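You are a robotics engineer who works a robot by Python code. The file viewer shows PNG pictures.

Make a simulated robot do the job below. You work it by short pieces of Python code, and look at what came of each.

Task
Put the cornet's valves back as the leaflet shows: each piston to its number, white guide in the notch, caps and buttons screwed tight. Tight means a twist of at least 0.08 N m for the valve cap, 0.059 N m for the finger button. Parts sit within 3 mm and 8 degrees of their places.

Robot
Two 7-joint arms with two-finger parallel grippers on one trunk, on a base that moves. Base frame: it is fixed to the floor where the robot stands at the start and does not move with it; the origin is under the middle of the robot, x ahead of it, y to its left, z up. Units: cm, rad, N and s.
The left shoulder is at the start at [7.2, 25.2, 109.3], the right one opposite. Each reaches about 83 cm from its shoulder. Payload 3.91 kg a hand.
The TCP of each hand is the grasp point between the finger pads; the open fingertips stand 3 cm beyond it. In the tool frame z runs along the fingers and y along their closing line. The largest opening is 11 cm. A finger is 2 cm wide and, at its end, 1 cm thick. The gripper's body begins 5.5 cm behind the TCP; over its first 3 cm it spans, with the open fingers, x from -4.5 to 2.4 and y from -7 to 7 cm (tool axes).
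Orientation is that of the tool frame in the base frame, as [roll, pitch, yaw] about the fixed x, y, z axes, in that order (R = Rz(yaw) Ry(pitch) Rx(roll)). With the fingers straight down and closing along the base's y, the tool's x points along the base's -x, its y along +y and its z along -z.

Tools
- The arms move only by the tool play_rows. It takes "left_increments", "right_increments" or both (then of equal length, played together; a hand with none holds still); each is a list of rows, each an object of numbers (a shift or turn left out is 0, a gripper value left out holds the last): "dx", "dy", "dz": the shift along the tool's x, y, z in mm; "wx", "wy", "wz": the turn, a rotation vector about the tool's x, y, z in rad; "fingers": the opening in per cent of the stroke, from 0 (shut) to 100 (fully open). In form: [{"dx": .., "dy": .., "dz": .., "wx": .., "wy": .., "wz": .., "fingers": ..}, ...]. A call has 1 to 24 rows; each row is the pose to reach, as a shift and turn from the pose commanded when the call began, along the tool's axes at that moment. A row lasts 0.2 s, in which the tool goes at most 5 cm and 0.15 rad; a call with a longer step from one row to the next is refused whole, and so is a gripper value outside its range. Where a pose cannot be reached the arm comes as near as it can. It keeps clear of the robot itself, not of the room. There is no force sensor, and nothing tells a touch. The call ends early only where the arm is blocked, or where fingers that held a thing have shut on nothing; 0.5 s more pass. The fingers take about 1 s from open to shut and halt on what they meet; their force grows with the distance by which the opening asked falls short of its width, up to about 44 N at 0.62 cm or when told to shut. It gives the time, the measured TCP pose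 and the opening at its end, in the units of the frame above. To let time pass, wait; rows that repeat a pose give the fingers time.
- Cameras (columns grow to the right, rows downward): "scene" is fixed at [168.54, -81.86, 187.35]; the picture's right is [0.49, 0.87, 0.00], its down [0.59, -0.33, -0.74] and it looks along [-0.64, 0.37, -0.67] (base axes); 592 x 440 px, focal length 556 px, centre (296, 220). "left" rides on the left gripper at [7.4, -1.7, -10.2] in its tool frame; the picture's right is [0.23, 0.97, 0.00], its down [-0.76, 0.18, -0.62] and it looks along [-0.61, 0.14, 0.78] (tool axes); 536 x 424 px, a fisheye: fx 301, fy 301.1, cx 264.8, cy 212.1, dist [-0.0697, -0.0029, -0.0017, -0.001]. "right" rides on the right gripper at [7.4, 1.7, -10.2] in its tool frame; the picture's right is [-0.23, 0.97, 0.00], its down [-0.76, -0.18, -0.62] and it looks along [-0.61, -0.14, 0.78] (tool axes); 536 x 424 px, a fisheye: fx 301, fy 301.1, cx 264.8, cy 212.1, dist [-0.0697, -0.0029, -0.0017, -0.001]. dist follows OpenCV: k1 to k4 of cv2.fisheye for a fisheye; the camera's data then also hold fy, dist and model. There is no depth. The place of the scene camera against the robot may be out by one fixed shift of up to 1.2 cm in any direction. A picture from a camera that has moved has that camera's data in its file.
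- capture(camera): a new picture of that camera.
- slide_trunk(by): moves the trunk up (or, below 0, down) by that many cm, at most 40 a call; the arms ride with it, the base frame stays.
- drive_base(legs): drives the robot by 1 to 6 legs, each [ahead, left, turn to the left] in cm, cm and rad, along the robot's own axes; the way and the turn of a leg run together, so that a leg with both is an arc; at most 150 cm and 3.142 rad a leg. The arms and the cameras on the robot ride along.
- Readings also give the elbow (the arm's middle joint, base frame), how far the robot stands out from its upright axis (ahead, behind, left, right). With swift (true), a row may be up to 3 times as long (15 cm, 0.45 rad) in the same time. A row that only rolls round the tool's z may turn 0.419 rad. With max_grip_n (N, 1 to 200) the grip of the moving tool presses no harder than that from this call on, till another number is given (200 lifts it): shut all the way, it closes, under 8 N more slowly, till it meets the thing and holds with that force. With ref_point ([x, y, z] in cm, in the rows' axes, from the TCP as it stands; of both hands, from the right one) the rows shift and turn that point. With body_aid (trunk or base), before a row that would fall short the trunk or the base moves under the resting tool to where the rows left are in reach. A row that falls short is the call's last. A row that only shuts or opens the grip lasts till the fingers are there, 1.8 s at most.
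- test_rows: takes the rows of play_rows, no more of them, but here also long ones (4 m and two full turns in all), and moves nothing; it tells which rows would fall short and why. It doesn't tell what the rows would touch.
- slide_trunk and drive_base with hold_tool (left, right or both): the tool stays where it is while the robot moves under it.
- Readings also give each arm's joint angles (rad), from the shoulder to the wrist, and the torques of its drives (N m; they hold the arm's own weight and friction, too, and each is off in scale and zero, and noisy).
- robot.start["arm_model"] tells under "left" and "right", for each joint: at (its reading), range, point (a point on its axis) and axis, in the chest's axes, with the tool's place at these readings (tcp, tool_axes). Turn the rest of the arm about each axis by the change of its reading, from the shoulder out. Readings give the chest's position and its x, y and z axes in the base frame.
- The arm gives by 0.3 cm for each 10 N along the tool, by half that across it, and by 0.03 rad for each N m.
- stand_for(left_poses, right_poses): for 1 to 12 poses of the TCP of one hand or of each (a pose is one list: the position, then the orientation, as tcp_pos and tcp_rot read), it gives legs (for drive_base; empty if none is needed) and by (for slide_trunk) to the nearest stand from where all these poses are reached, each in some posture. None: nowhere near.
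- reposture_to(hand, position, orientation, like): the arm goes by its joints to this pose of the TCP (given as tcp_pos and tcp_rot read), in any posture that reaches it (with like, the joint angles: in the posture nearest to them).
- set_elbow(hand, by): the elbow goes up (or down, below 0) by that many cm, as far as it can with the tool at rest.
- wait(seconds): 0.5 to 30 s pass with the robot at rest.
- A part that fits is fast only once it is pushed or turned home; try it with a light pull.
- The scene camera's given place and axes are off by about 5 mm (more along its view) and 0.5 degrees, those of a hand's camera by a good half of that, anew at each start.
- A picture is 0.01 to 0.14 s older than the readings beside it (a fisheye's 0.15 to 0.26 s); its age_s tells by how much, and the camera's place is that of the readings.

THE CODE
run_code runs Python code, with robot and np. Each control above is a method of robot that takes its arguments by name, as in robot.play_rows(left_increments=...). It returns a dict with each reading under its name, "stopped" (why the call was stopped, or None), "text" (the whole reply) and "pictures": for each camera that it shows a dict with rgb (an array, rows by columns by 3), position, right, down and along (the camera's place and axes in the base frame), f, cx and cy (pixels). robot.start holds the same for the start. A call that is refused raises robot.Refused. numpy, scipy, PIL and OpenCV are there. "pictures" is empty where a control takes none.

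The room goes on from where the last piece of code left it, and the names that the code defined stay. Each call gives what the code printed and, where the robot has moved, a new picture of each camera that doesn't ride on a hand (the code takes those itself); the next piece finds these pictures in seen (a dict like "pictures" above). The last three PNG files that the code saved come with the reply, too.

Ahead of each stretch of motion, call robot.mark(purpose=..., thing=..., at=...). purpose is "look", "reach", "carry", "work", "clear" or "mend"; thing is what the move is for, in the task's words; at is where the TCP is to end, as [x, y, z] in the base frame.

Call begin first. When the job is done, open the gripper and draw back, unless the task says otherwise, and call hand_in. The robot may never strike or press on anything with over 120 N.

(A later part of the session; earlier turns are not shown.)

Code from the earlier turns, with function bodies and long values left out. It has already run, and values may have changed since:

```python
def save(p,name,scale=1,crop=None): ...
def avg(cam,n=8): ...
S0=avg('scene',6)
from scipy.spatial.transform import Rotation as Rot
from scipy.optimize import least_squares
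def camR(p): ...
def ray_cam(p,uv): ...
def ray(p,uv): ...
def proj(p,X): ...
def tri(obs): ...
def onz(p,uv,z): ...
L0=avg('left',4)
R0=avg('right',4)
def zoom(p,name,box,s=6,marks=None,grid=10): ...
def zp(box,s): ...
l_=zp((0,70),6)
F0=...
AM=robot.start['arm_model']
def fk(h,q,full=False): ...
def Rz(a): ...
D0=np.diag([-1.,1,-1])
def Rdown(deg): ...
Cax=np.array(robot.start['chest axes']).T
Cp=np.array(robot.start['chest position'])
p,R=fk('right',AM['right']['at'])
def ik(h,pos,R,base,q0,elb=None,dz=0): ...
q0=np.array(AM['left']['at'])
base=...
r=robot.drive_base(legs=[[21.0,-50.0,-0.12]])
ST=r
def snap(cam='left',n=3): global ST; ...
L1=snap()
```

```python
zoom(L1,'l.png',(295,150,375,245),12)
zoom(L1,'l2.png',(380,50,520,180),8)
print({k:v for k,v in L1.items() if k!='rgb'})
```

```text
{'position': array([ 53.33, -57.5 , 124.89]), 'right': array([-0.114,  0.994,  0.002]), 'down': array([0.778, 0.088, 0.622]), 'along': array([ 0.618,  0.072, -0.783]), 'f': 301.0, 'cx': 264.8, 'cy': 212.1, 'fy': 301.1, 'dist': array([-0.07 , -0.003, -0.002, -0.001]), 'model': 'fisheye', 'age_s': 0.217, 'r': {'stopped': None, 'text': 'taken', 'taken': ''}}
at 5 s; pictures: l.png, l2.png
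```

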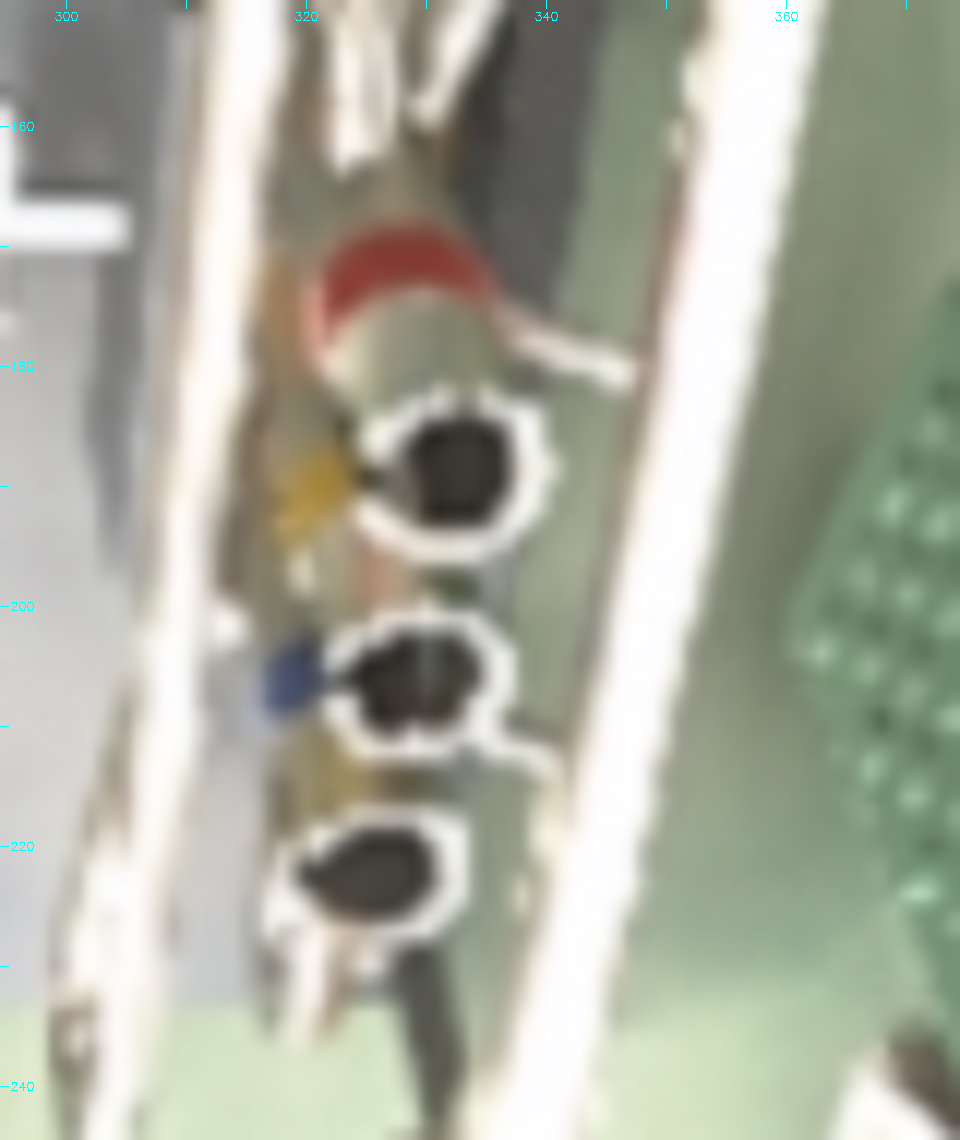

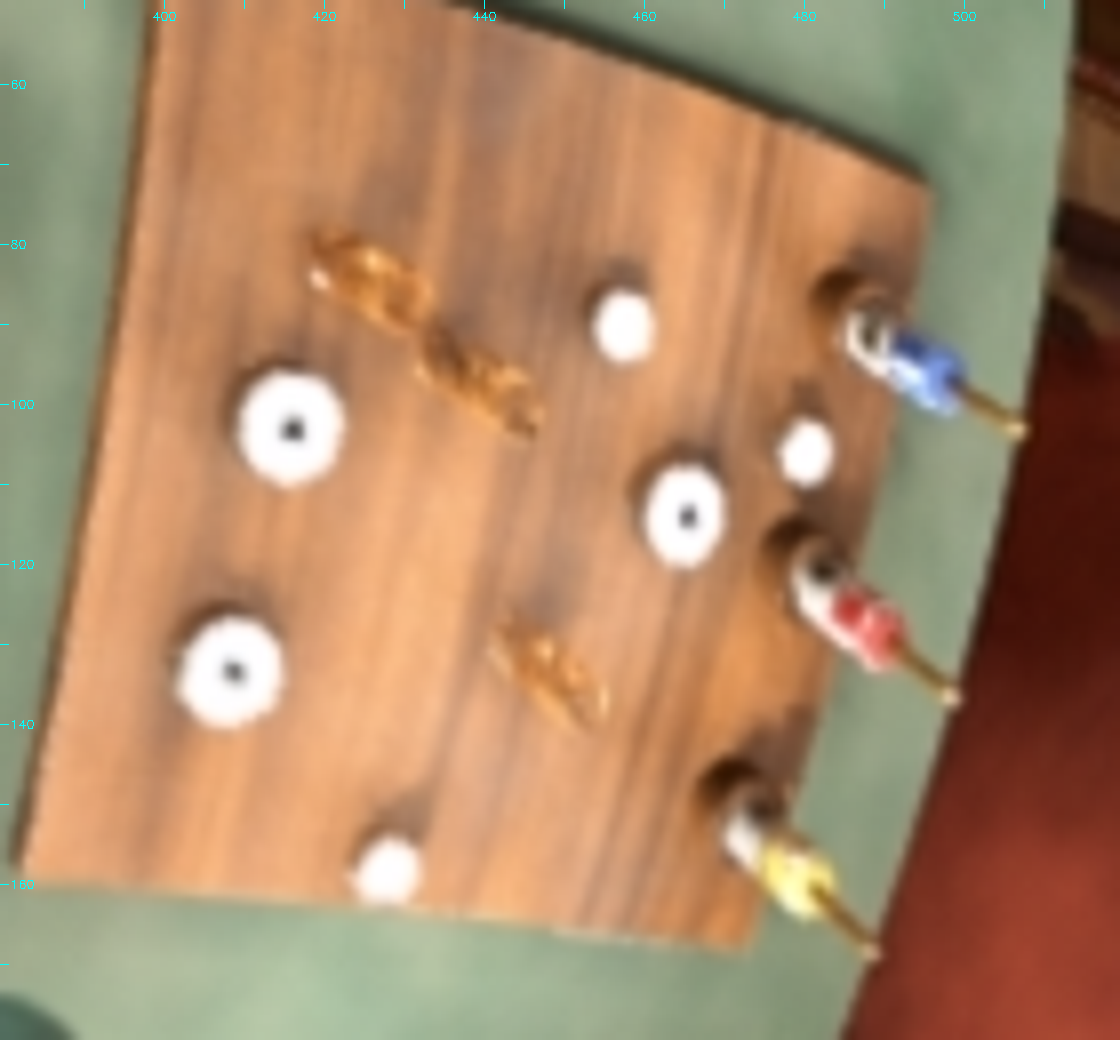

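```python
def meas(r,h='left'): return np.array(r[h+'_tcp_pos']),Rot.from_euler('xyz',r[h+'_tcp_rot']).as_matrix()
CMD={'left':[np.array(ST['left_tcp_pos']),Rdown(np.degrees(-.115))],'right':[np.array(ST['right_tcp_pos']),Rdown(np.degrees(-.115))]}
YAW={'left':np.degrees(-.115)}
LOG=[]
def play(poses,h='left',fing=None,quiet=False,**kw):
    """poses: list of (pos,R[,fingers])"""
    global ST
    p0,R0_=CMD[h]; rows=[]
    for i,ps in enumerate(poses):
        d=R0_.T@(np.array(ps[0])-p0)*10; w=Rot.from_matrix(R0_.T@ps[1]).as_rotvec()
        row=dict(dx=float(d[0]),dy=float(d[1]),dz=float(d[2]),wx=float(w[0]),wy=float(w[1]),wz=float(w[2]))
        f=ps[2] if len(ps)>2 else fing
        if f is not None: row['fingers']=float(f)
        rows.append(row)
    r=robot.play_rows(**{h+'_increments':rows},**kw); ST=r
    CMD[h]=[np.array(poses[-1][0],float),poses[-1][1]]
    p,R=meas(r,h); e=p-CMD[h][0]; er=np.degrees(Rot.from_matrix(R@CMD[h][1].T).as_rotvec())
    LOG.append((h,CMD[h][0].copy(),CMD[h][1].copy(),{k:v for k,v in r.items() if k not in('pictures','text')}))
    if r['stopped']: print('STOPPED',r['text']); raise RuntimeError('stopped')
    if not quiet: print('t',r['clock'],'pos',p,'err',e,'rot',er.round(2),'gap',r[h+'_finger_gap'],'\n   q',r[h+'_joint angles'],'tq',r[h+'_joint torques'],'chest',r['chest position'])
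    return r
def pct(cm): return cm/11*100
def path(wps,yaw=None,step=3.0,astep=8.0,nmin=2,rnd=3.0,yspan=(0,1)):
    p0=CMD['left'][0]; y0=YAW['left']; y1=y0 if yaw is None else yaw
    pts=[p0]+[np.array(w,float) for w in wps]; dense=[pts[0]]
    for i in range(1,len(pts)-1):
        a,b,c=pts[i-1],pts[i],pts[i+1]; la,lc=np.linalg.norm(a-b),np.linalg.norm(c-b)
        A=b+(a-b)/la*min(rnd,la/2); C=b+(c-b)/lc*min(rnd,lc/2)
        dense+=[(1-t)**2*A+2*t*(1-t)*b+t*t*C for t in np.linspace(0,1,10)]
    dense.append(pts[-1]); dense=np.array(dense); s=np.r_[0,np.cumsum(np.linalg.norm(np.diff(dense,axis=0),axis=1)+1e-9)]
    n=max(nmin,int(np.ceil(s[-1]*1.3/step)),int(np.ceil(abs(y1-y0)/astep/(yspan[1]-yspan[0]))))
    out=[]
    for k in range(1,n+1):
        t=k/n; u=t-0.3*np.sin(2*np.pi*t)/(2*np.pi); v=np.clip((t-yspan[0])/(yspan[1]-yspan[0]),0,1)
        out.append((np.array([np.interp(u*s[-1],s,dense[:,j]) for j in range(3)]),y0+(y1-y0)*v))
    return out
def run(pl,gap=None,gap_from=0,**kw):
    n=len(pl); k=int(np.ceil(n/24))
    k=max(k,int(np.ceil(abs(pl[-1][1]-YAW['left'])/170))); idx=np.array_split(np.arange(n),k)
    for ii in idx:
        r=play([(pl[i][0],Rdown(pl[i][1]),(pct(gap) if gap is not None and i>=gap_from else None)) for i in ii],**kw); YAW['left']=pl[ii[-1]][1]
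    return r
def go(*wps,yaw=None,gap=None,gap_from=0,step=3.0,astep=8.0,nmin=2,rnd=3.0,yspan=(0,1),**kw):
    return run(path(wps,yaw,step,astep,nmin,rnd,yspan),gap,gap_from,**kw)
V={}
def view(name,cam='left'):
    p=snap(cam); p['tcp'],p['R']=meas(ST,cam); p['cmd']=(CMD[cam][0].copy(),CMD[cam][1].copy()); p['gap']=ST[cam+'_finger_gap']; p['cam']=cam; V[name]=p; return p
view('a')
a_=zp((380,50),8)
for k,uv in dict(cap1=(294,429),cap2=(234,672),cap3=(689,516),sp1b=(330,258),sp2b=(437,358),sp3b=(512,645)).items():
    print(k,tri([(V['a'],a_(*uv)),(R0,F0[k][2])]+([(L0,F0[k][1])] if F0[k][1] else [])))
robot.mark(purpose='reach',thing='spring',at=[58.3,-30.5,85])
go([58.3,-30.5,93],yaw=45,gap=3.0,step=4)
save(view('b'),'l.png',2)
```

```text
cap1 (array([ 62.292, -30.789,  80.22 ]), [0.14, 0.24, 0.17])
cap2 (array([ 68.263, -30.373,  80.091]), [0.13, 0.25, 0.18])
cap3 (array([ 60.945, -19.11 ,  80.549]), [0.1, 0.1])
sp1b (array([ 58.31 , -30.377,  79.025]), [0.22, 0.29, 0.22])
sp2b (array([ 59.759, -26.767,  78.974]), [0.14, 0.21, 0.23])
sp3b (array([ 65.947, -22.466,  79.777]), [0.1, 0.1])
t 8.2 pos [ 58.29 -30.42  92.99] err [-0.01  0.08 -0.01] rot [-0.11 -0.02  0.01] gap 3.04 
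   q [2.246, 1.08, -1.641, 2.342, -1.48, 1.564, -0.981] tq [10.34, -1.11, 7.23, -0.48, 0.1, -0.29, -0.26] chest [23.66, -51.32, 110.23]
at 8 s; pictures: scene, l.png
```

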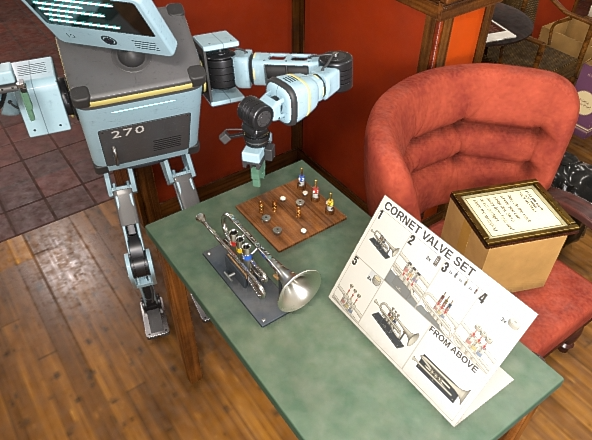

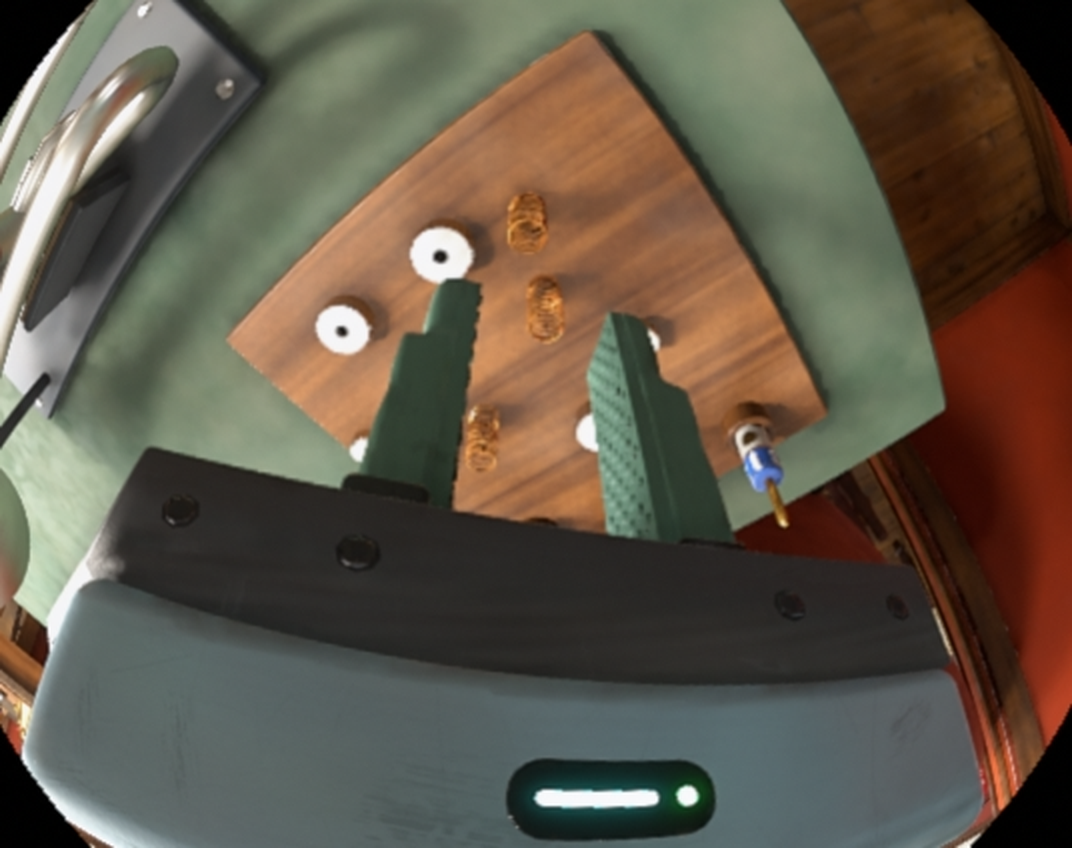

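```python
b=V['b']
print('mount',b['R'].T@(b['position']-b['tcp']),'\n',b['R'].T@camR(b))
a=V['a'];print('mount',a['R'].T@(a['position']-a['tcp']),'\n',a['R'].T@camR(a))
def T2W(p,X): return p['tcp']+np.atleast_2d(X)@p['R'].T
g=b['gap']/2
tips=[[x,s*(g+t),3] for x in(-1,1) for s in(-1,1) for t in (0,1)]
zoom(b,'l.png',(190,85,350,245),7,marks=proj(b,T2W(b,tips)))
zoom(b,'l2.png',(100,0,260,190),6)
zoom(b,'l3.png',(340,180,430,280),10)
```

```text
mount [  7.372  -1.705 -10.21 ] 
 [[ 0.227 -0.761 -0.608]
 [ 0.974  0.177  0.142]
 [-0.    -0.624  0.781]]
mount [  7.443  -1.74  -10.12 ] 
 [[ 0.226 -0.763 -0.606]
 [ 0.974  0.175  0.143]
 [-0.003 -0.623  0.782]]
at 8 s; pictures: l.png, l2.png, l3.png
```

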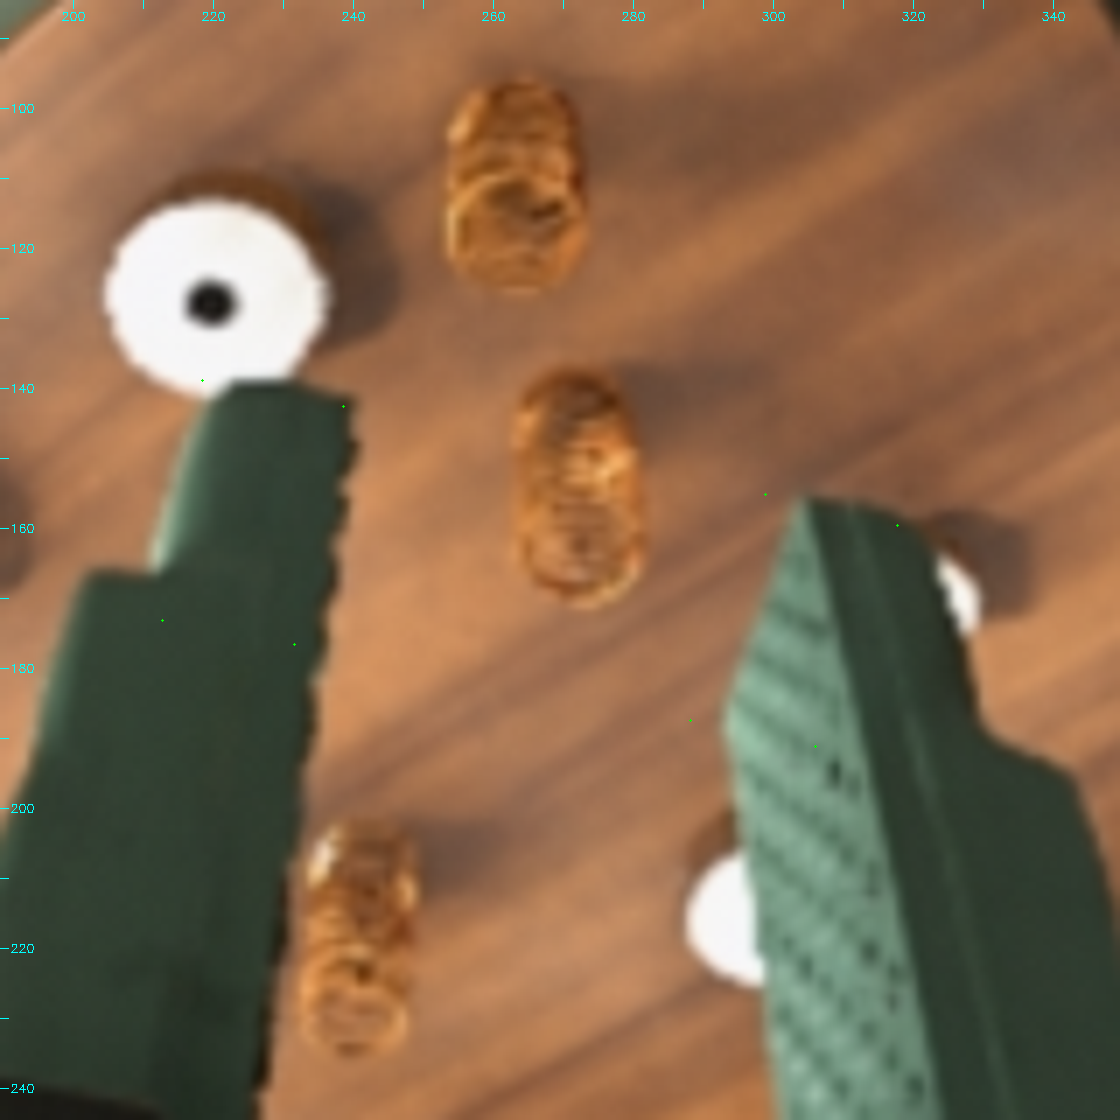

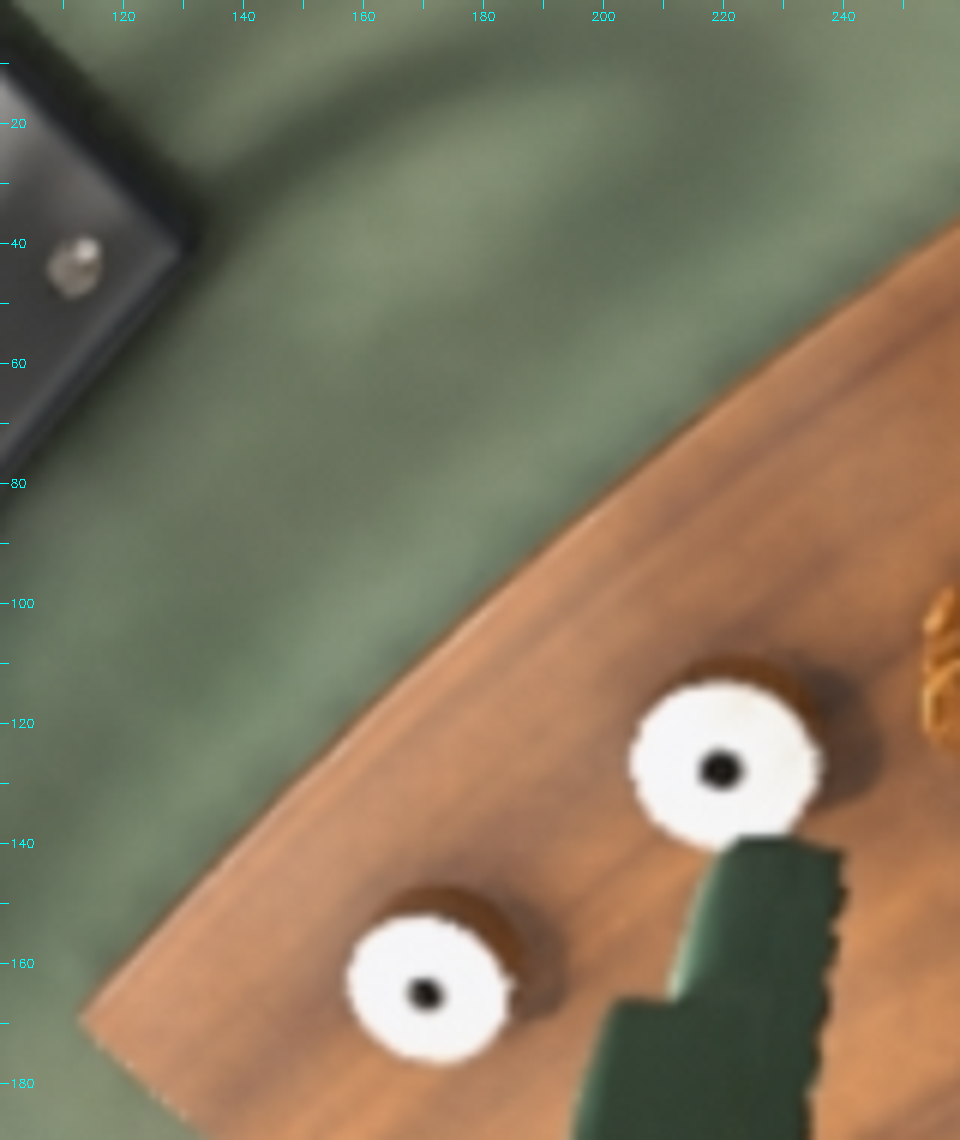

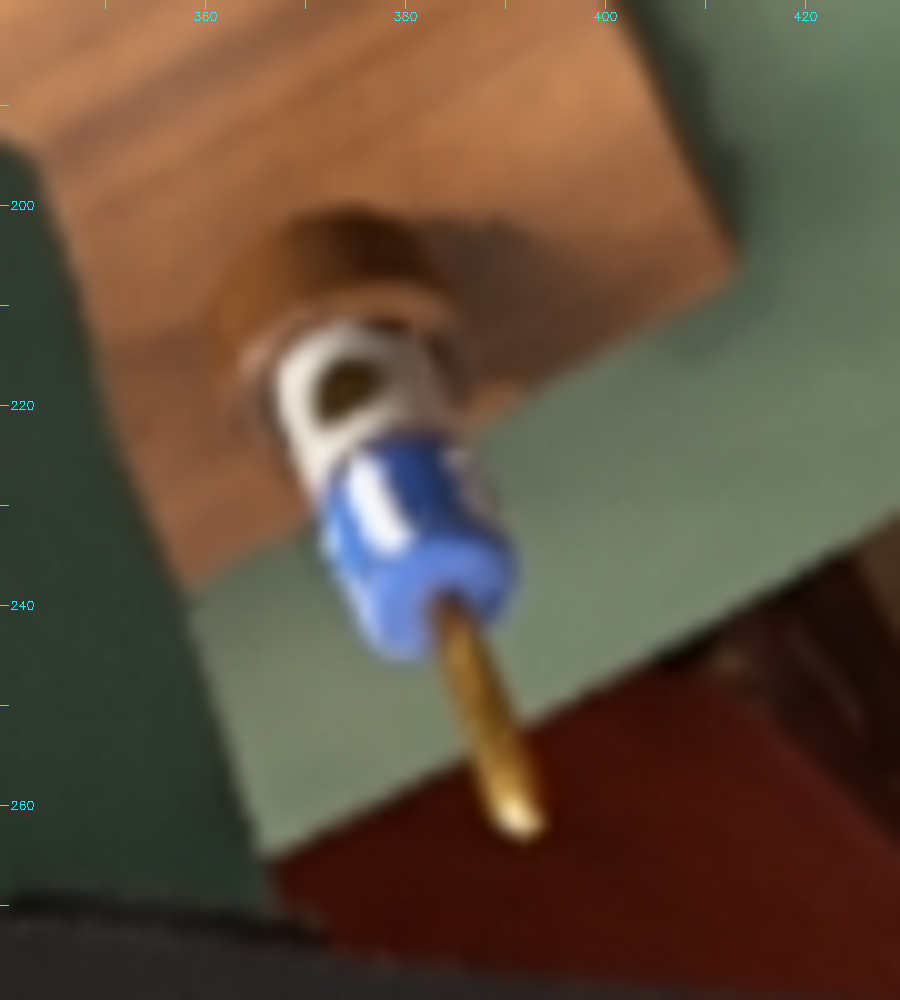

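```python
MR=camR(dict(right=[.2258,.9742,0],down=[-.7619,.1766,-.6231],along=[-.6070,.1410,.7821])); Mt=np.array([7.4,-1.7,-10.17])
def toolcam(p,t=None,R=None):
    q=dict(p); R=MR if R is None else R; q['position']=Mt if t is None else t; q['right'],q['down'],q['along']=R.T; return q
g=5.5
tips=[[x,s*(g+t),3] for x in(-1,1) for s in(-1,1) for t in (0,1)]
zoom(a,'l.png',(90,115,180,235),9,marks=proj(toolcam(a),tips))
zoom(L0,'l2.png',(345,165,435,285),9,marks=proj(toolcam(a),tips))
```

```text
at 8 s; pictures: l.png, l2.png
```

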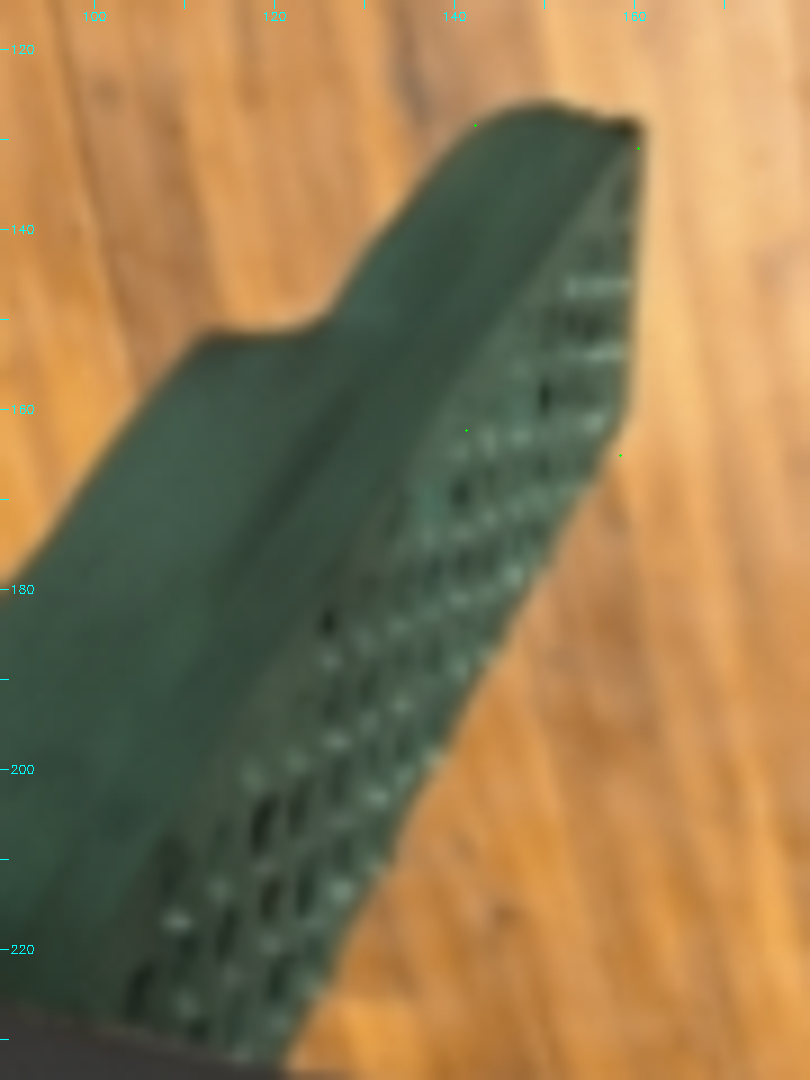

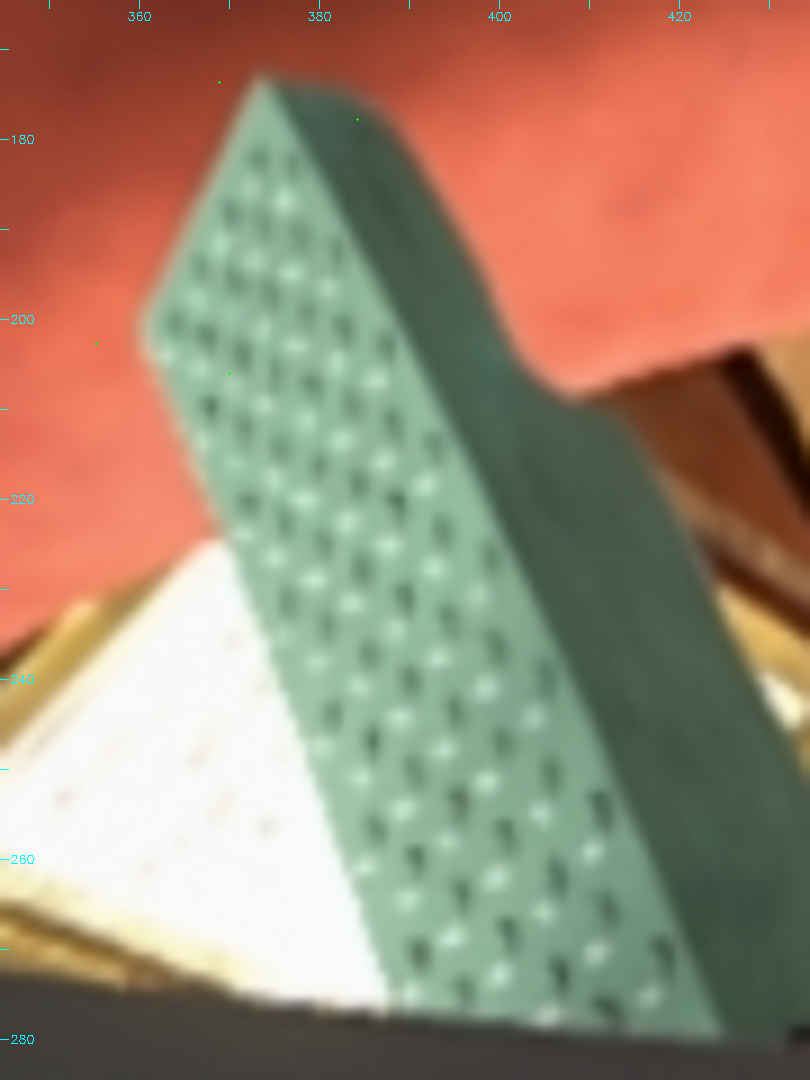

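```python
from scipy.ndimage import map_coordinates
def blob(p,uv,r,dark=True):
    g=p['rgb'].astype(float).min(2) if not dark else p['rgb'].astype(float).mean(2)
    u,v=uv
    for i in range(5):
        yy,xx=np.mgrid[-r:r+.01:.25,-r:r+.01:.25]; m=xx**2+yy**2<=r*r
        s=map_coordinates(g,[yy+v,xx+u],order=1); lo,hi=s[m].min(),s[m].max()
        w=np.clip(((hi-s) if dark else (s-lo))/(hi-lo)-.3,0,.5)*m
        u+=(w*xx).sum()/w.sum(); v+=(w*yy).sum()/w.sum()
    return (u,v)
L0['tcp'],L0['R']=meas(robot.start);L0['cam']='left';V['0']=L0
OBS={} # (view,name)->(uv,sigma)
def ob(v,n,uv,s=.5): OBS[(v,n)]=(np.array(uv,float),s)
b1=zp((190,85),7);b2=zp((100,0),6);b3=zp((340,180),10)
ob('b','cap1',blob(b,b1(211,303),6),.25);ob('b','cap2',blob(b,b2(426,994),5),.25)
ob('b','trayB',b2(80,1018),.7);ob('b','screw2',b2(75,267),.7);ob('b','btip',b3(521,821),.6);ob('b','trayD',b3(738,272),.8);ob('b','trayA',(294,15.5),1.2)
ob('a','cap1',blob(a,a_(294,429),3),.25);ob('a','cap2',blob(a,a_(234,672),3),.25);ob('a','cap3',blob(a,a_(689,516),2.7),.25)
ob('a','btn1',blob(a,a_(624,326),6,False),.4);ob('a','btn2',blob(a,a_(805,453),6,False),.4);ob('a','btn3',a_(389,870),.5)
ob('a','trayB',a_(20,882),.7);ob('a','trayC',a_(750,950),.7);ob('a','trayD',a_(932,188),.7);ob('a','trayA',(401.5,40.5),1.2)
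ob('a','btip',a_(1019,431));ob('a','rtip',a_(953,696));ob('a','ytip',a_(872,952))
c_=zp((295,150),12)
ob('a','c1',c_(452,474));ob('a','c2',c_(418,680));ob('a','c3',c_(376,874))
for k in ['trayA','trayC','cap1','btn1','ytip','rtip','screw2','c1','c2','c3']: ob('0',k,F0[k][1],.6)
ob('0','trayD',l_(1134,108),.7)
ob('b','sp1b',b1(518,133),1);ob('b','sp1t',b1(516,234),.7);ob('b','sp2b',b1(572,422),1);ob('b','sp2t',b1(582,548),.8);ob('b','sp3b',b1(363,860),1);ob('b','sp3t',b1(354,1008),.8)
ob('a','sp1b',a_(335,260),1);ob('a','sp1t',a_(410,305),1);ob('a','sp2b',a_(440,358),1);ob('a','sp2t',a_(520,408),1);ob('a','sp3b',a_(512,645),1);ob('a','sp3t',a_(587,703),1)
for k in ['sp1b','sp1t','sp2b','sp2t']: ob('0',k,F0[k][1],1)
f1=zp((90,115),9);f2=zp((345,165),9)
FOBS=[(11.02,1,-1,f1(646,120)),(11.02,-1,-1,f1(627,420)),(11.02,1,1,f2(261,72)),(11.02,-1,1,f2(136,332)),(3.04,1,-1,b1(352,398)),(3.04,1,1,b1(805,496)),(3.04,-1,1,b1(722,718))]
PT={}
def nominal():
    vs=[v for v in V.values() if v['cam']=='left']
    t=np.mean([v['R'].T@(v['position']-v['tcp']) for v in vs],0)
    R=Rot.from_matrix([v['R'].T@camR(v) for v in vs]).mean().as_matrix(); return t,R
rv=lambda w:Rot.from_rotvec(w).as_matrix()
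SAME=[['cap1','cap2','cap3'],['btn1','btn2','btn3'],['c1','c2','c3'],['sp1t','sp2t','sp3t'],['sp1b','sp2b','sp3b','trayA','trayB','trayC','trayD'],['btip','rtip','ytip']]
VERT=[('sp1b','sp1t'),('sp2b','sp2t'),('sp3b','sp3t')]
def BA(sp=.04,sr=.1,show=True):
    global Mt,MR,Nt,NR,FP
    Nt,NR=nominal()
    vs=sorted({v for v,n in OBS}); ns=sorted({n for v,n in OBS if sum(1 for _,m in OBS if m==n)>1})
    base={v:(V[v]['position']-camR(V[v])@NR.T@Nt,camR(V[v])@NR.T) for v in vs}
    X0=[tri([(V[v],OBS[(v,n)][0]) for v in vs if (v,n) in OBS])[0] for n in ns]
    def un(x): return x[:3],x[3:6],x[6:9],x[9:9+6*len(vs)].reshape(-1,6),x[9+6*len(vs):].reshape(-1,3)
    def cams(x):
        dt,dr,fp,dv,X=un(x); t=Nt+dt;R=rv(dr)@NR; o={}
        for i,v in enumerate(vs):
            Rt=rv(dv[i,3:])@base[v][1]; o[v]=toolcam(V[v],base[v][0]+dv[i,:3]+Rt@t,Rt@R); o[v]['T']=(base[v][0]+dv[i,:3],Rt)
        return t,R,o
    def f(x,det=False):
        dt,dr,fp,dv,X=un(x); t,R,cs=cams(x); e=[dt/.25,dr/np.radians(.3),fp/[.05,.08,.1]]; D={}
        for i,v in enumerate(vs):
            k=4 if v=='0' else 1
            e+=[dv[i,:3]/sp/np.array([k,k,1]),dv[i,3:]/np.radians(sr)]
            js=[j for j,n in enumerate(ns) if (v,n) in OBS]
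            if not js: continue
            d=np.atleast_2d(proj(cs[v],X[js]))-[OBS[(v,ns[j])][0] for j in js]
            for j,dd in zip(js,d): D[(v,ns[j])]=dd/OBS[(v,ns[j])][1]; e.append(D[(v,ns[j])])
        d=proj(toolcam(V['a'],t,R),[[sx*(1+fp[0]),sy*(g/2+fp[1]),3+fp[2]] for g,sx,sy,uv in FOBS])-[o[3] for o in FOBS]; e.append(d.ravel()/.7)
        for grp in SAME:
            z=np.array([X[ns.index(n),2] for n in grp if n in ns])
            if len(z): e.append((z-z.mean())/.02)
        for n,m in VERT:
            if n in ns and m in ns: e.append((X[ns.index(n),:2]-X[ns.index(m),:2])/.02)
        if det: return D,d
        return np.concatenate(e)
    s=least_squares(f,np.r_[np.zeros(9+6*len(vs)),np.ravel(X0)],x_scale='jac')
    sd=np.sqrt(np.diag(np.linalg.inv(s.jac.T@s.jac)))
    dt,dr,FP,dv,X=un(s.x); Mt,MR,cs=cams(s.x)
    for n,x in zip(ns,X): PT[n]=x
    global CV; CV=cs
    if show:
        print('chi2',2*s.cost,len(s.fun)-len(s.x),'dt',dt,sd[:3],'dr',np.degrees(dr),np.degrees(sd[3:6]),'fp',FP,'Mt',Mt)
        for n,x,e in zip(ns,X,un(sd)[4]):
            if not n.startswith('_'): print(n,x,e)
        D,d=f(s.x,True); print({k:v.round(1) for k,v in D.items() if abs(v).max()>2}); print('fing',d.ravel().round(1))
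        for v,d in zip(vs,dv): print(v,d[:3],np.degrees(d[3:]))
BA()
```

```text
chi2 21.388935366934668 73 dt [-0.11  -0.174  0.017] [0.064 0.04  0.117] dr [-0.052 -0.288 -0.146] [0.111 0.159 0.132] fp [-0.015  0.087 -0.003] Mt [  7.291  -1.881 -10.114]
btip [ 54.767 -14.417  86.464] [0.084 0.201 0.191]
btn1 [ 57.565 -22.432  80.183] [0.106 0.127 0.214]
c1 [ 75.056 -45.786  91.373] [0.14  0.102 0.212]
c2 [ 78.045 -45.441  91.372] [0.152 0.108 0.212]
c3 [ 81.072 -45.229  91.373] [0.165 0.113 0.213]
cap1 [ 62.695 -30.703  80.181] [0.082 0.082 0.194]
cap2 [ 68.653 -30.316  80.182] [0.11  0.091 0.195]
rtip [ 61.645 -13.659  86.462] [0.121 0.137 0.19 ]
screw2 [ 66.257 -43.118  78.785] [0.225 0.168 0.443]
sp1b [ 58.736 -30.209  78.949] [0.076 0.086 0.186]
sp1t [ 58.738 -30.208  82.36 ] [0.075 0.086 0.191]
sp2b [ 60.136 -26.558  78.95 ] [0.084 0.102 0.186]
sp2t [ 60.134 -26.558  82.358] [0.084 0.102 0.191]
sp3b [ 66.365 -22.089  78.951] [0.116 0.135 0.186]
sp3t [ 66.361 -22.089  82.356] [0.116 0.135 0.191]
trayA [ 52.598 -35.645  78.948] [0.097 0.105 0.186]
trayB [ 75.203 -33.385  78.948] [0.153 0.111 0.186]
trayC [72.664 -9.638 78.95 ] [0.166 0.167 0.186]
trayD [ 50.01  -12.045  78.947] [0.103 0.148 0.185]
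ytip [ 68.714 -13.007  86.466] [0.137 0.146 0.19 ]
{}
fing [-0.2  0.3 -0.2  0.8  0.  -0.   0.1 -0.4  0.3 -0.  -0.5 -0.5  0.4 -0.3]
0 [ 0.024  0.015 -0.002] [0.005 0.004 0.03 ]
a [0.016 0.001 0.004] [ 0.015 -0.048 -0.068]
b [-0.017 -0.002 -0.002] [ 0.009  0.03  -0.001]
at 8 s; pictures: none, as the robot has not moved
```

```python
robot.mark(purpose='reach',thing='spring',at=[58.74,-30.24,84.2])
go([58.74,-30.24,88],[58.74,-30.24,84.2],step=2.2)
p=view('c'); save(p,'l.png',2)
def cal(p):
    Rt=camR(p)@NR.T; t=p['position']-Rt@Nt; q=toolcam(p,t+Rt@Mt,Rt@MR); q['T']=(t,Rt); return q
def circ(c,r,n=24): 
    t=np.linspace(0,2*np.pi,n,endpoint=False); return np.array(c)+np.c_[r*np.cos(t),r*np.sin(t),0*t]
zoom(p,'l2.png',(130,95,330,255),6,marks=proj(cal(p),np.r_[circ(PT['sp1t'],.7),circ(PT['sp1b'],.7),circ(PT['sp2t'],.7),[PT['cap1'],PT['cap2']]]))
print(cal(p)['T'][0])
```

```text
t 9.7 pos [ 58.72 -30.31  84.09] err [-0.02 -0.07 -0.11] rot [-0.06  0.02  0.01] gap 3.04 
   q [2.044, 1.066, -1.737, 2.311, -1.735, 1.431, -0.983] tq [10.88, 0.64, 7.17, 1.1, -0.05, -0.26, -0.28] chest [23.66, -51.3, 110.22]
[ 58.765 -30.326  84.149]
at 10 s; pictures: scene, l.png, l2.png
```

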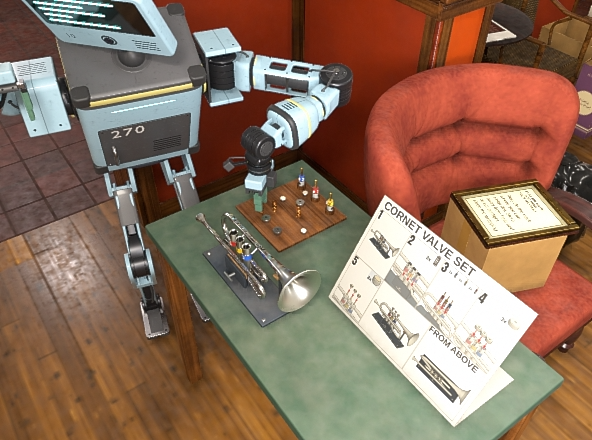

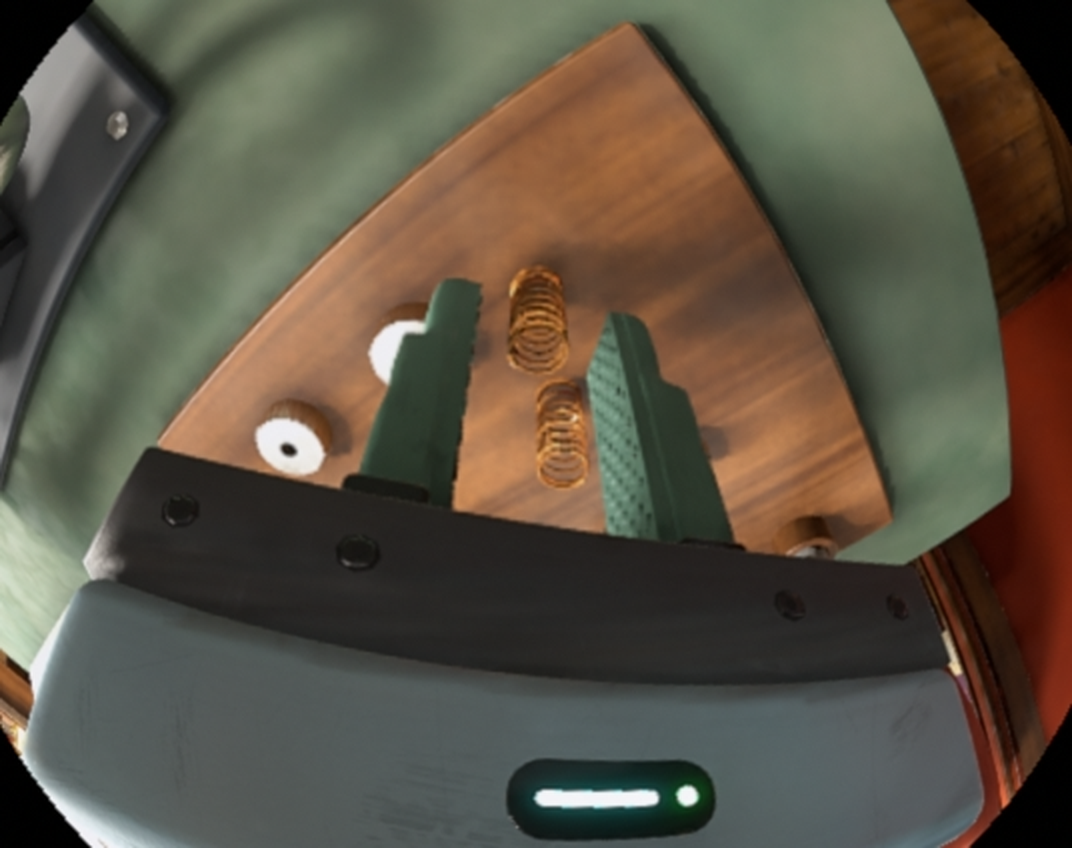

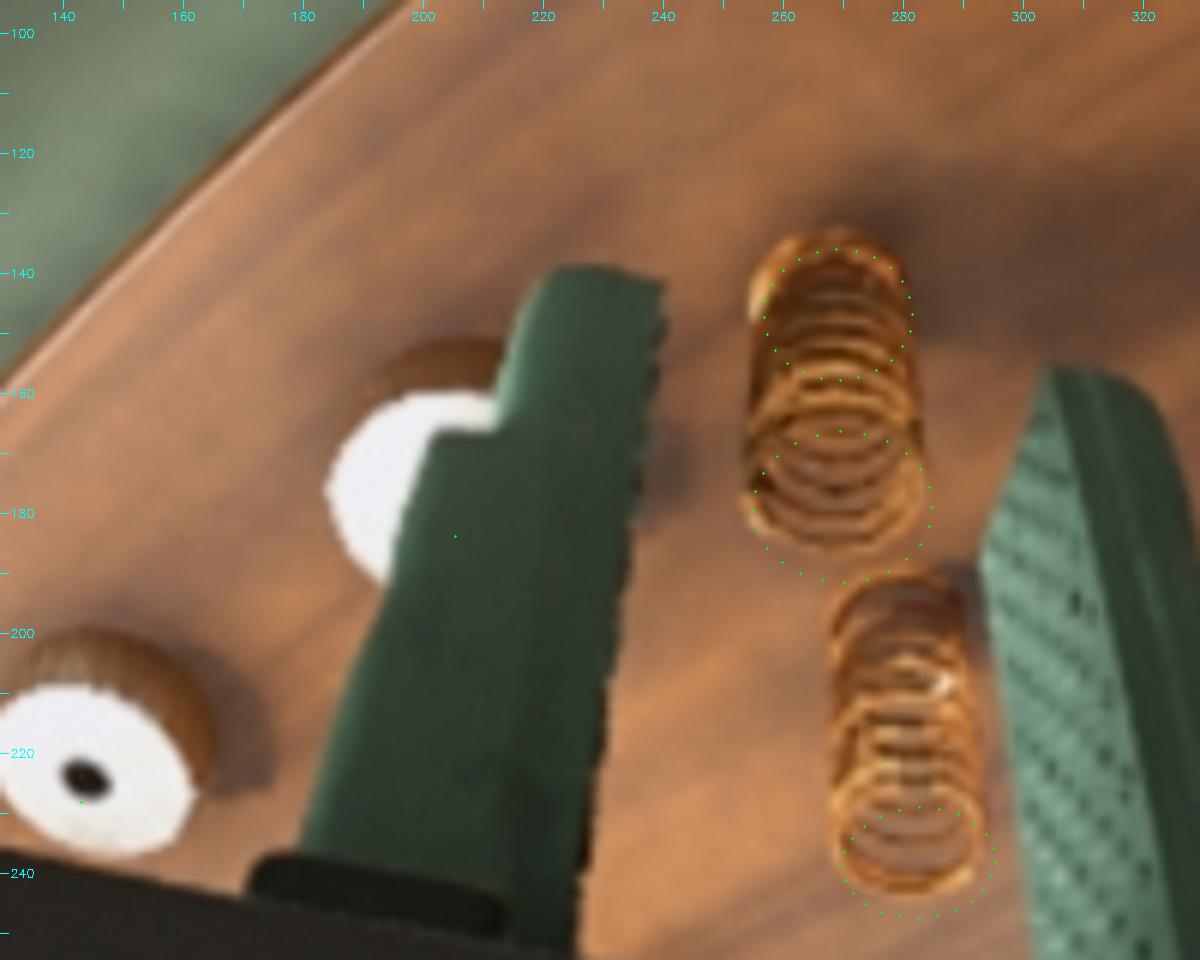

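```python
c1=zp((130,95),6)
ob('c','cap2',blob(p,c1(86,779),6),.25);ob('c','sp1t',c1(833,478),.7);ob('c','sp1b',c1(830,298),1);ob('c','sp2t',c1(907,840),.7);ob('c','sp2b',c1(897,628),1.2)
ob('c','screw2',(58.5,62.2),.7);ob('c','trayA',(314.5,11),1);ob('c','trayD',(445,259),1)
BA()
t,Rt=CV['c']['T']; print(t,Rt.T@(PT['sp1t']-t))
zoom(p,'l.png',(290,0,340,40),12);zoom(b,'l2.png',(270,0,320,40),12);zoom(p,'l3.png',(380,230,460,290),12)
```

```text
chi2 44.96175221850363 89 dt [-0.132 -0.133  0.047] [0.061 0.036 0.117] dr [ 0.024 -0.241 -0.104] [0.099 0.139 0.129] fp [-0.018  0.078 -0.007] Mt [  7.266  -1.844 -10.1  ]
btip [ 54.781 -14.185  86.121] [0.079 0.188 0.174]
btn1 [ 57.634 -22.355  79.822] [0.098 0.117 0.198]
c1 [ 75.2   -45.81   91.109] [0.132 0.097 0.196]
c2 [ 78.204 -45.468  91.108] [0.143 0.102 0.197]
c3 [ 81.245 -45.258  91.109] [0.155 0.108 0.197]
cap1 [ 62.8   -30.643  79.752] [0.069 0.069 0.163]
cap2 [ 68.817 -30.255  79.748] [0.094 0.074 0.163]
rtip [ 61.752 -13.533  86.119] [0.114 0.126 0.173]
screw2 [ 66.429 -43.194  78.333] [0.197 0.13  0.327]
sp1b [ 58.793 -30.172  78.545] [0.056 0.068 0.159]
sp1t [ 58.794 -30.172  81.954] [0.055 0.068 0.156]
sp2b [ 60.241 -26.453  78.546] [0.063 0.085 0.159]
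sp2t [ 60.24  -26.453  81.955] [0.062 0.085 0.155]
sp3b [ 66.505 -21.938  78.545] [0.101 0.116 0.159]
sp3t [ 66.502 -21.938  81.952] [0.101 0.116 0.156]
trayA [ 52.609 -35.695  78.543] [0.066 0.069 0.159]
trayB [ 75.428 -33.373  78.543] [0.135 0.102 0.159]
trayC [72.836 -9.491 78.544] [0.152 0.154 0.159]
trayD [ 50.038 -11.919  78.539] [0.086 0.133 0.158]
ytip [ 68.858 -12.879  86.122] [0.128 0.134 0.173]
{}
fing [-0.2  0.2 -0.3  0.8  0.1  0.   0.2 -0.3  0.3 -0.  -0.6 -0.5  0.3 -0.3]
0 [-0.02   0.207 -0.011] [0.077 0.031 0.054]
a [ 0.023 -0.023 -0.001] [-0.075 -0.08  -0.096]
b [-0.02  -0.023 -0.063] [-0.044  0.07   0.011]
c [-0.002  0.033  0.075] [ 0.042 -0.028 -0.013]
[ 58.751 -30.289  84.209] [-0.113  0.058  2.255]
at 10 s; pictures: l.png, l2.png, l3.png
```

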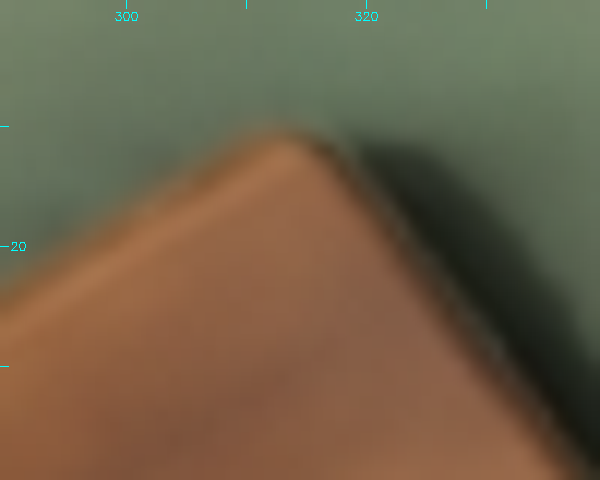

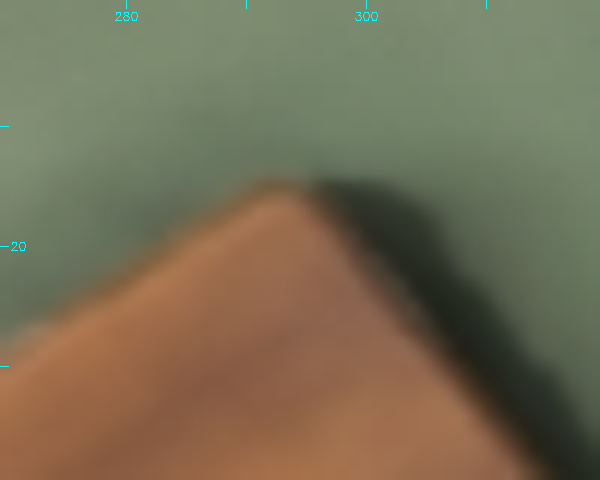

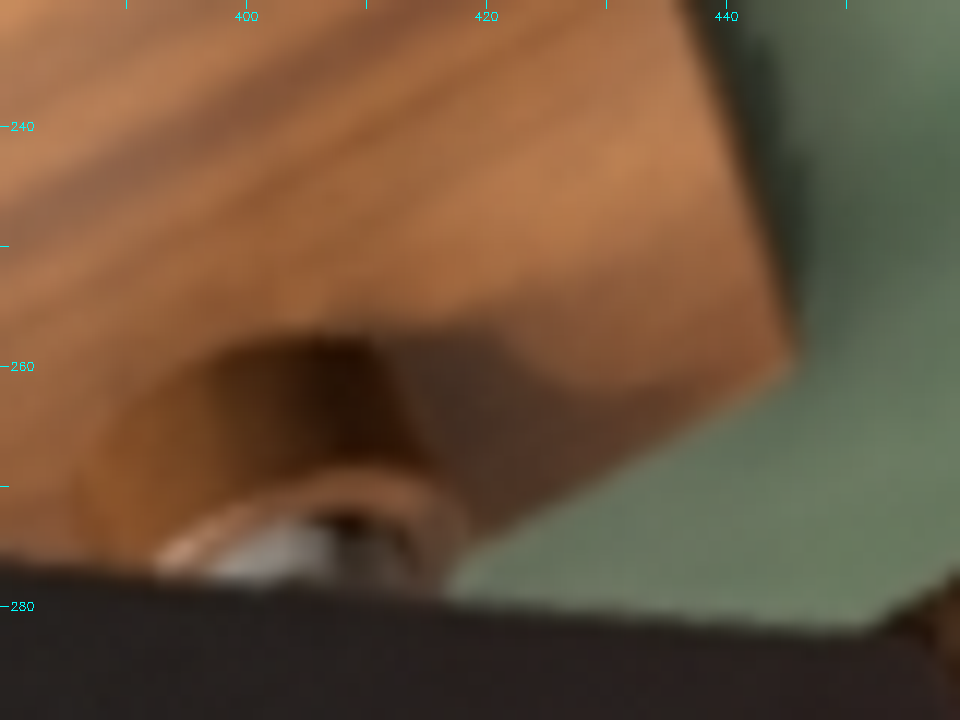

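```python
def grip(gap,n=1,**kw): return play([(CMD['left'][0],CMD['left'][1],pct(gap))]*n,**kw)
tp=np.array([58.78,-30.16,83.8])
play([(tp,Rdown(45),pct(2.4)),(tp,Rdown(45),0)],max_grip_n=8)
p=view('d'); zoom(p,'l.png',(200,95,340,235),7)
```

```text
t 11.2 pos [ 58.74 -30.11  83.82] err [-0.04  0.05  0.02] rot [-0.11  0.06  0.01] gap 1.38 
   q [2.037, 1.066, -1.738, 2.306, -1.742, 1.426, -0.986] tq [11.09, 0.89, 7.1, 1.35, -0.02, -0.19, -0.19] chest [23.65, -51.29, 110.23]
at 11 s; pictures: scene, l.png
```

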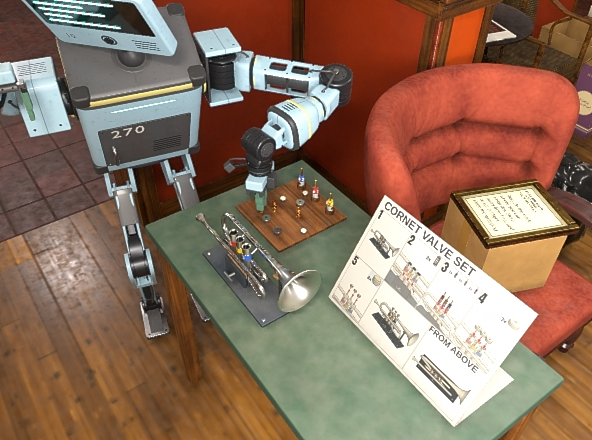

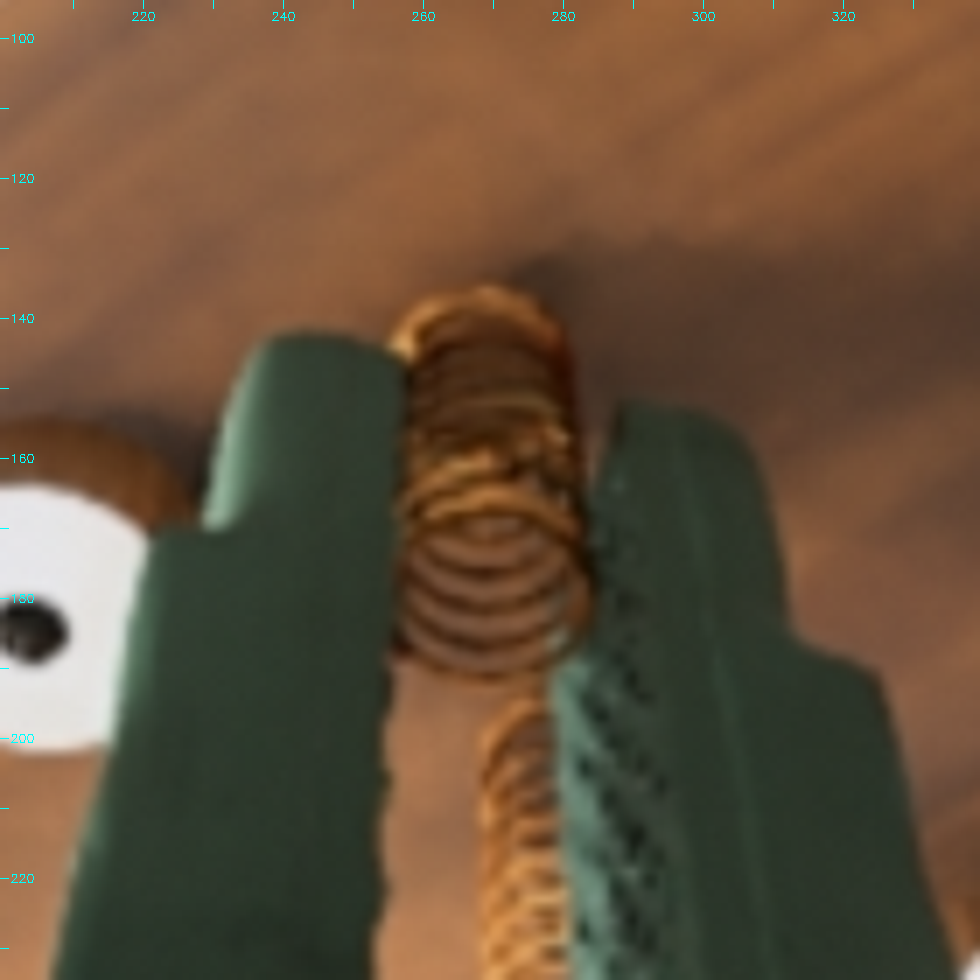

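```python
d1=zp((200,95),7)
ob('d','cap1',blob(p,d1(30,631),8),.25); FOBS.append((1.38,1,1,d1(618,402)))
robot.mark(purpose='carry',thing='spring',at=[75.2,-45.8,94.6])
go([58.78,-30.16,92],[66,-37,100],[75.2,-45.8,100],[75.2,-45.8,98.5],step=4,rnd=5)
p=view('e'); save(p,'l.png',2)
zoom(p,'l2.png',(160,95,320,235),7,marks=proj(cal(p),np.r_[circ(PT['c1'],.85),circ(PT['c2'],.85),circ(PT['c3'],.85)]))
```

```text
t 13.9 pos [ 75.12 -45.83  98.39] err [-0.08 -0.03 -0.11] rot [ 0.02  0.02 -0.05] gap 1.38 
   q [2.272, 0.431, -1.585, 1.473, -1.417, 1.646, -1.194] tq [17.93, 0.26, 8.05, -0.44, -0.08, -0.23, -0.19] chest [23.49, -51.2, 110.2]
at 14 s; pictures: scene, l.png, l2.png
```

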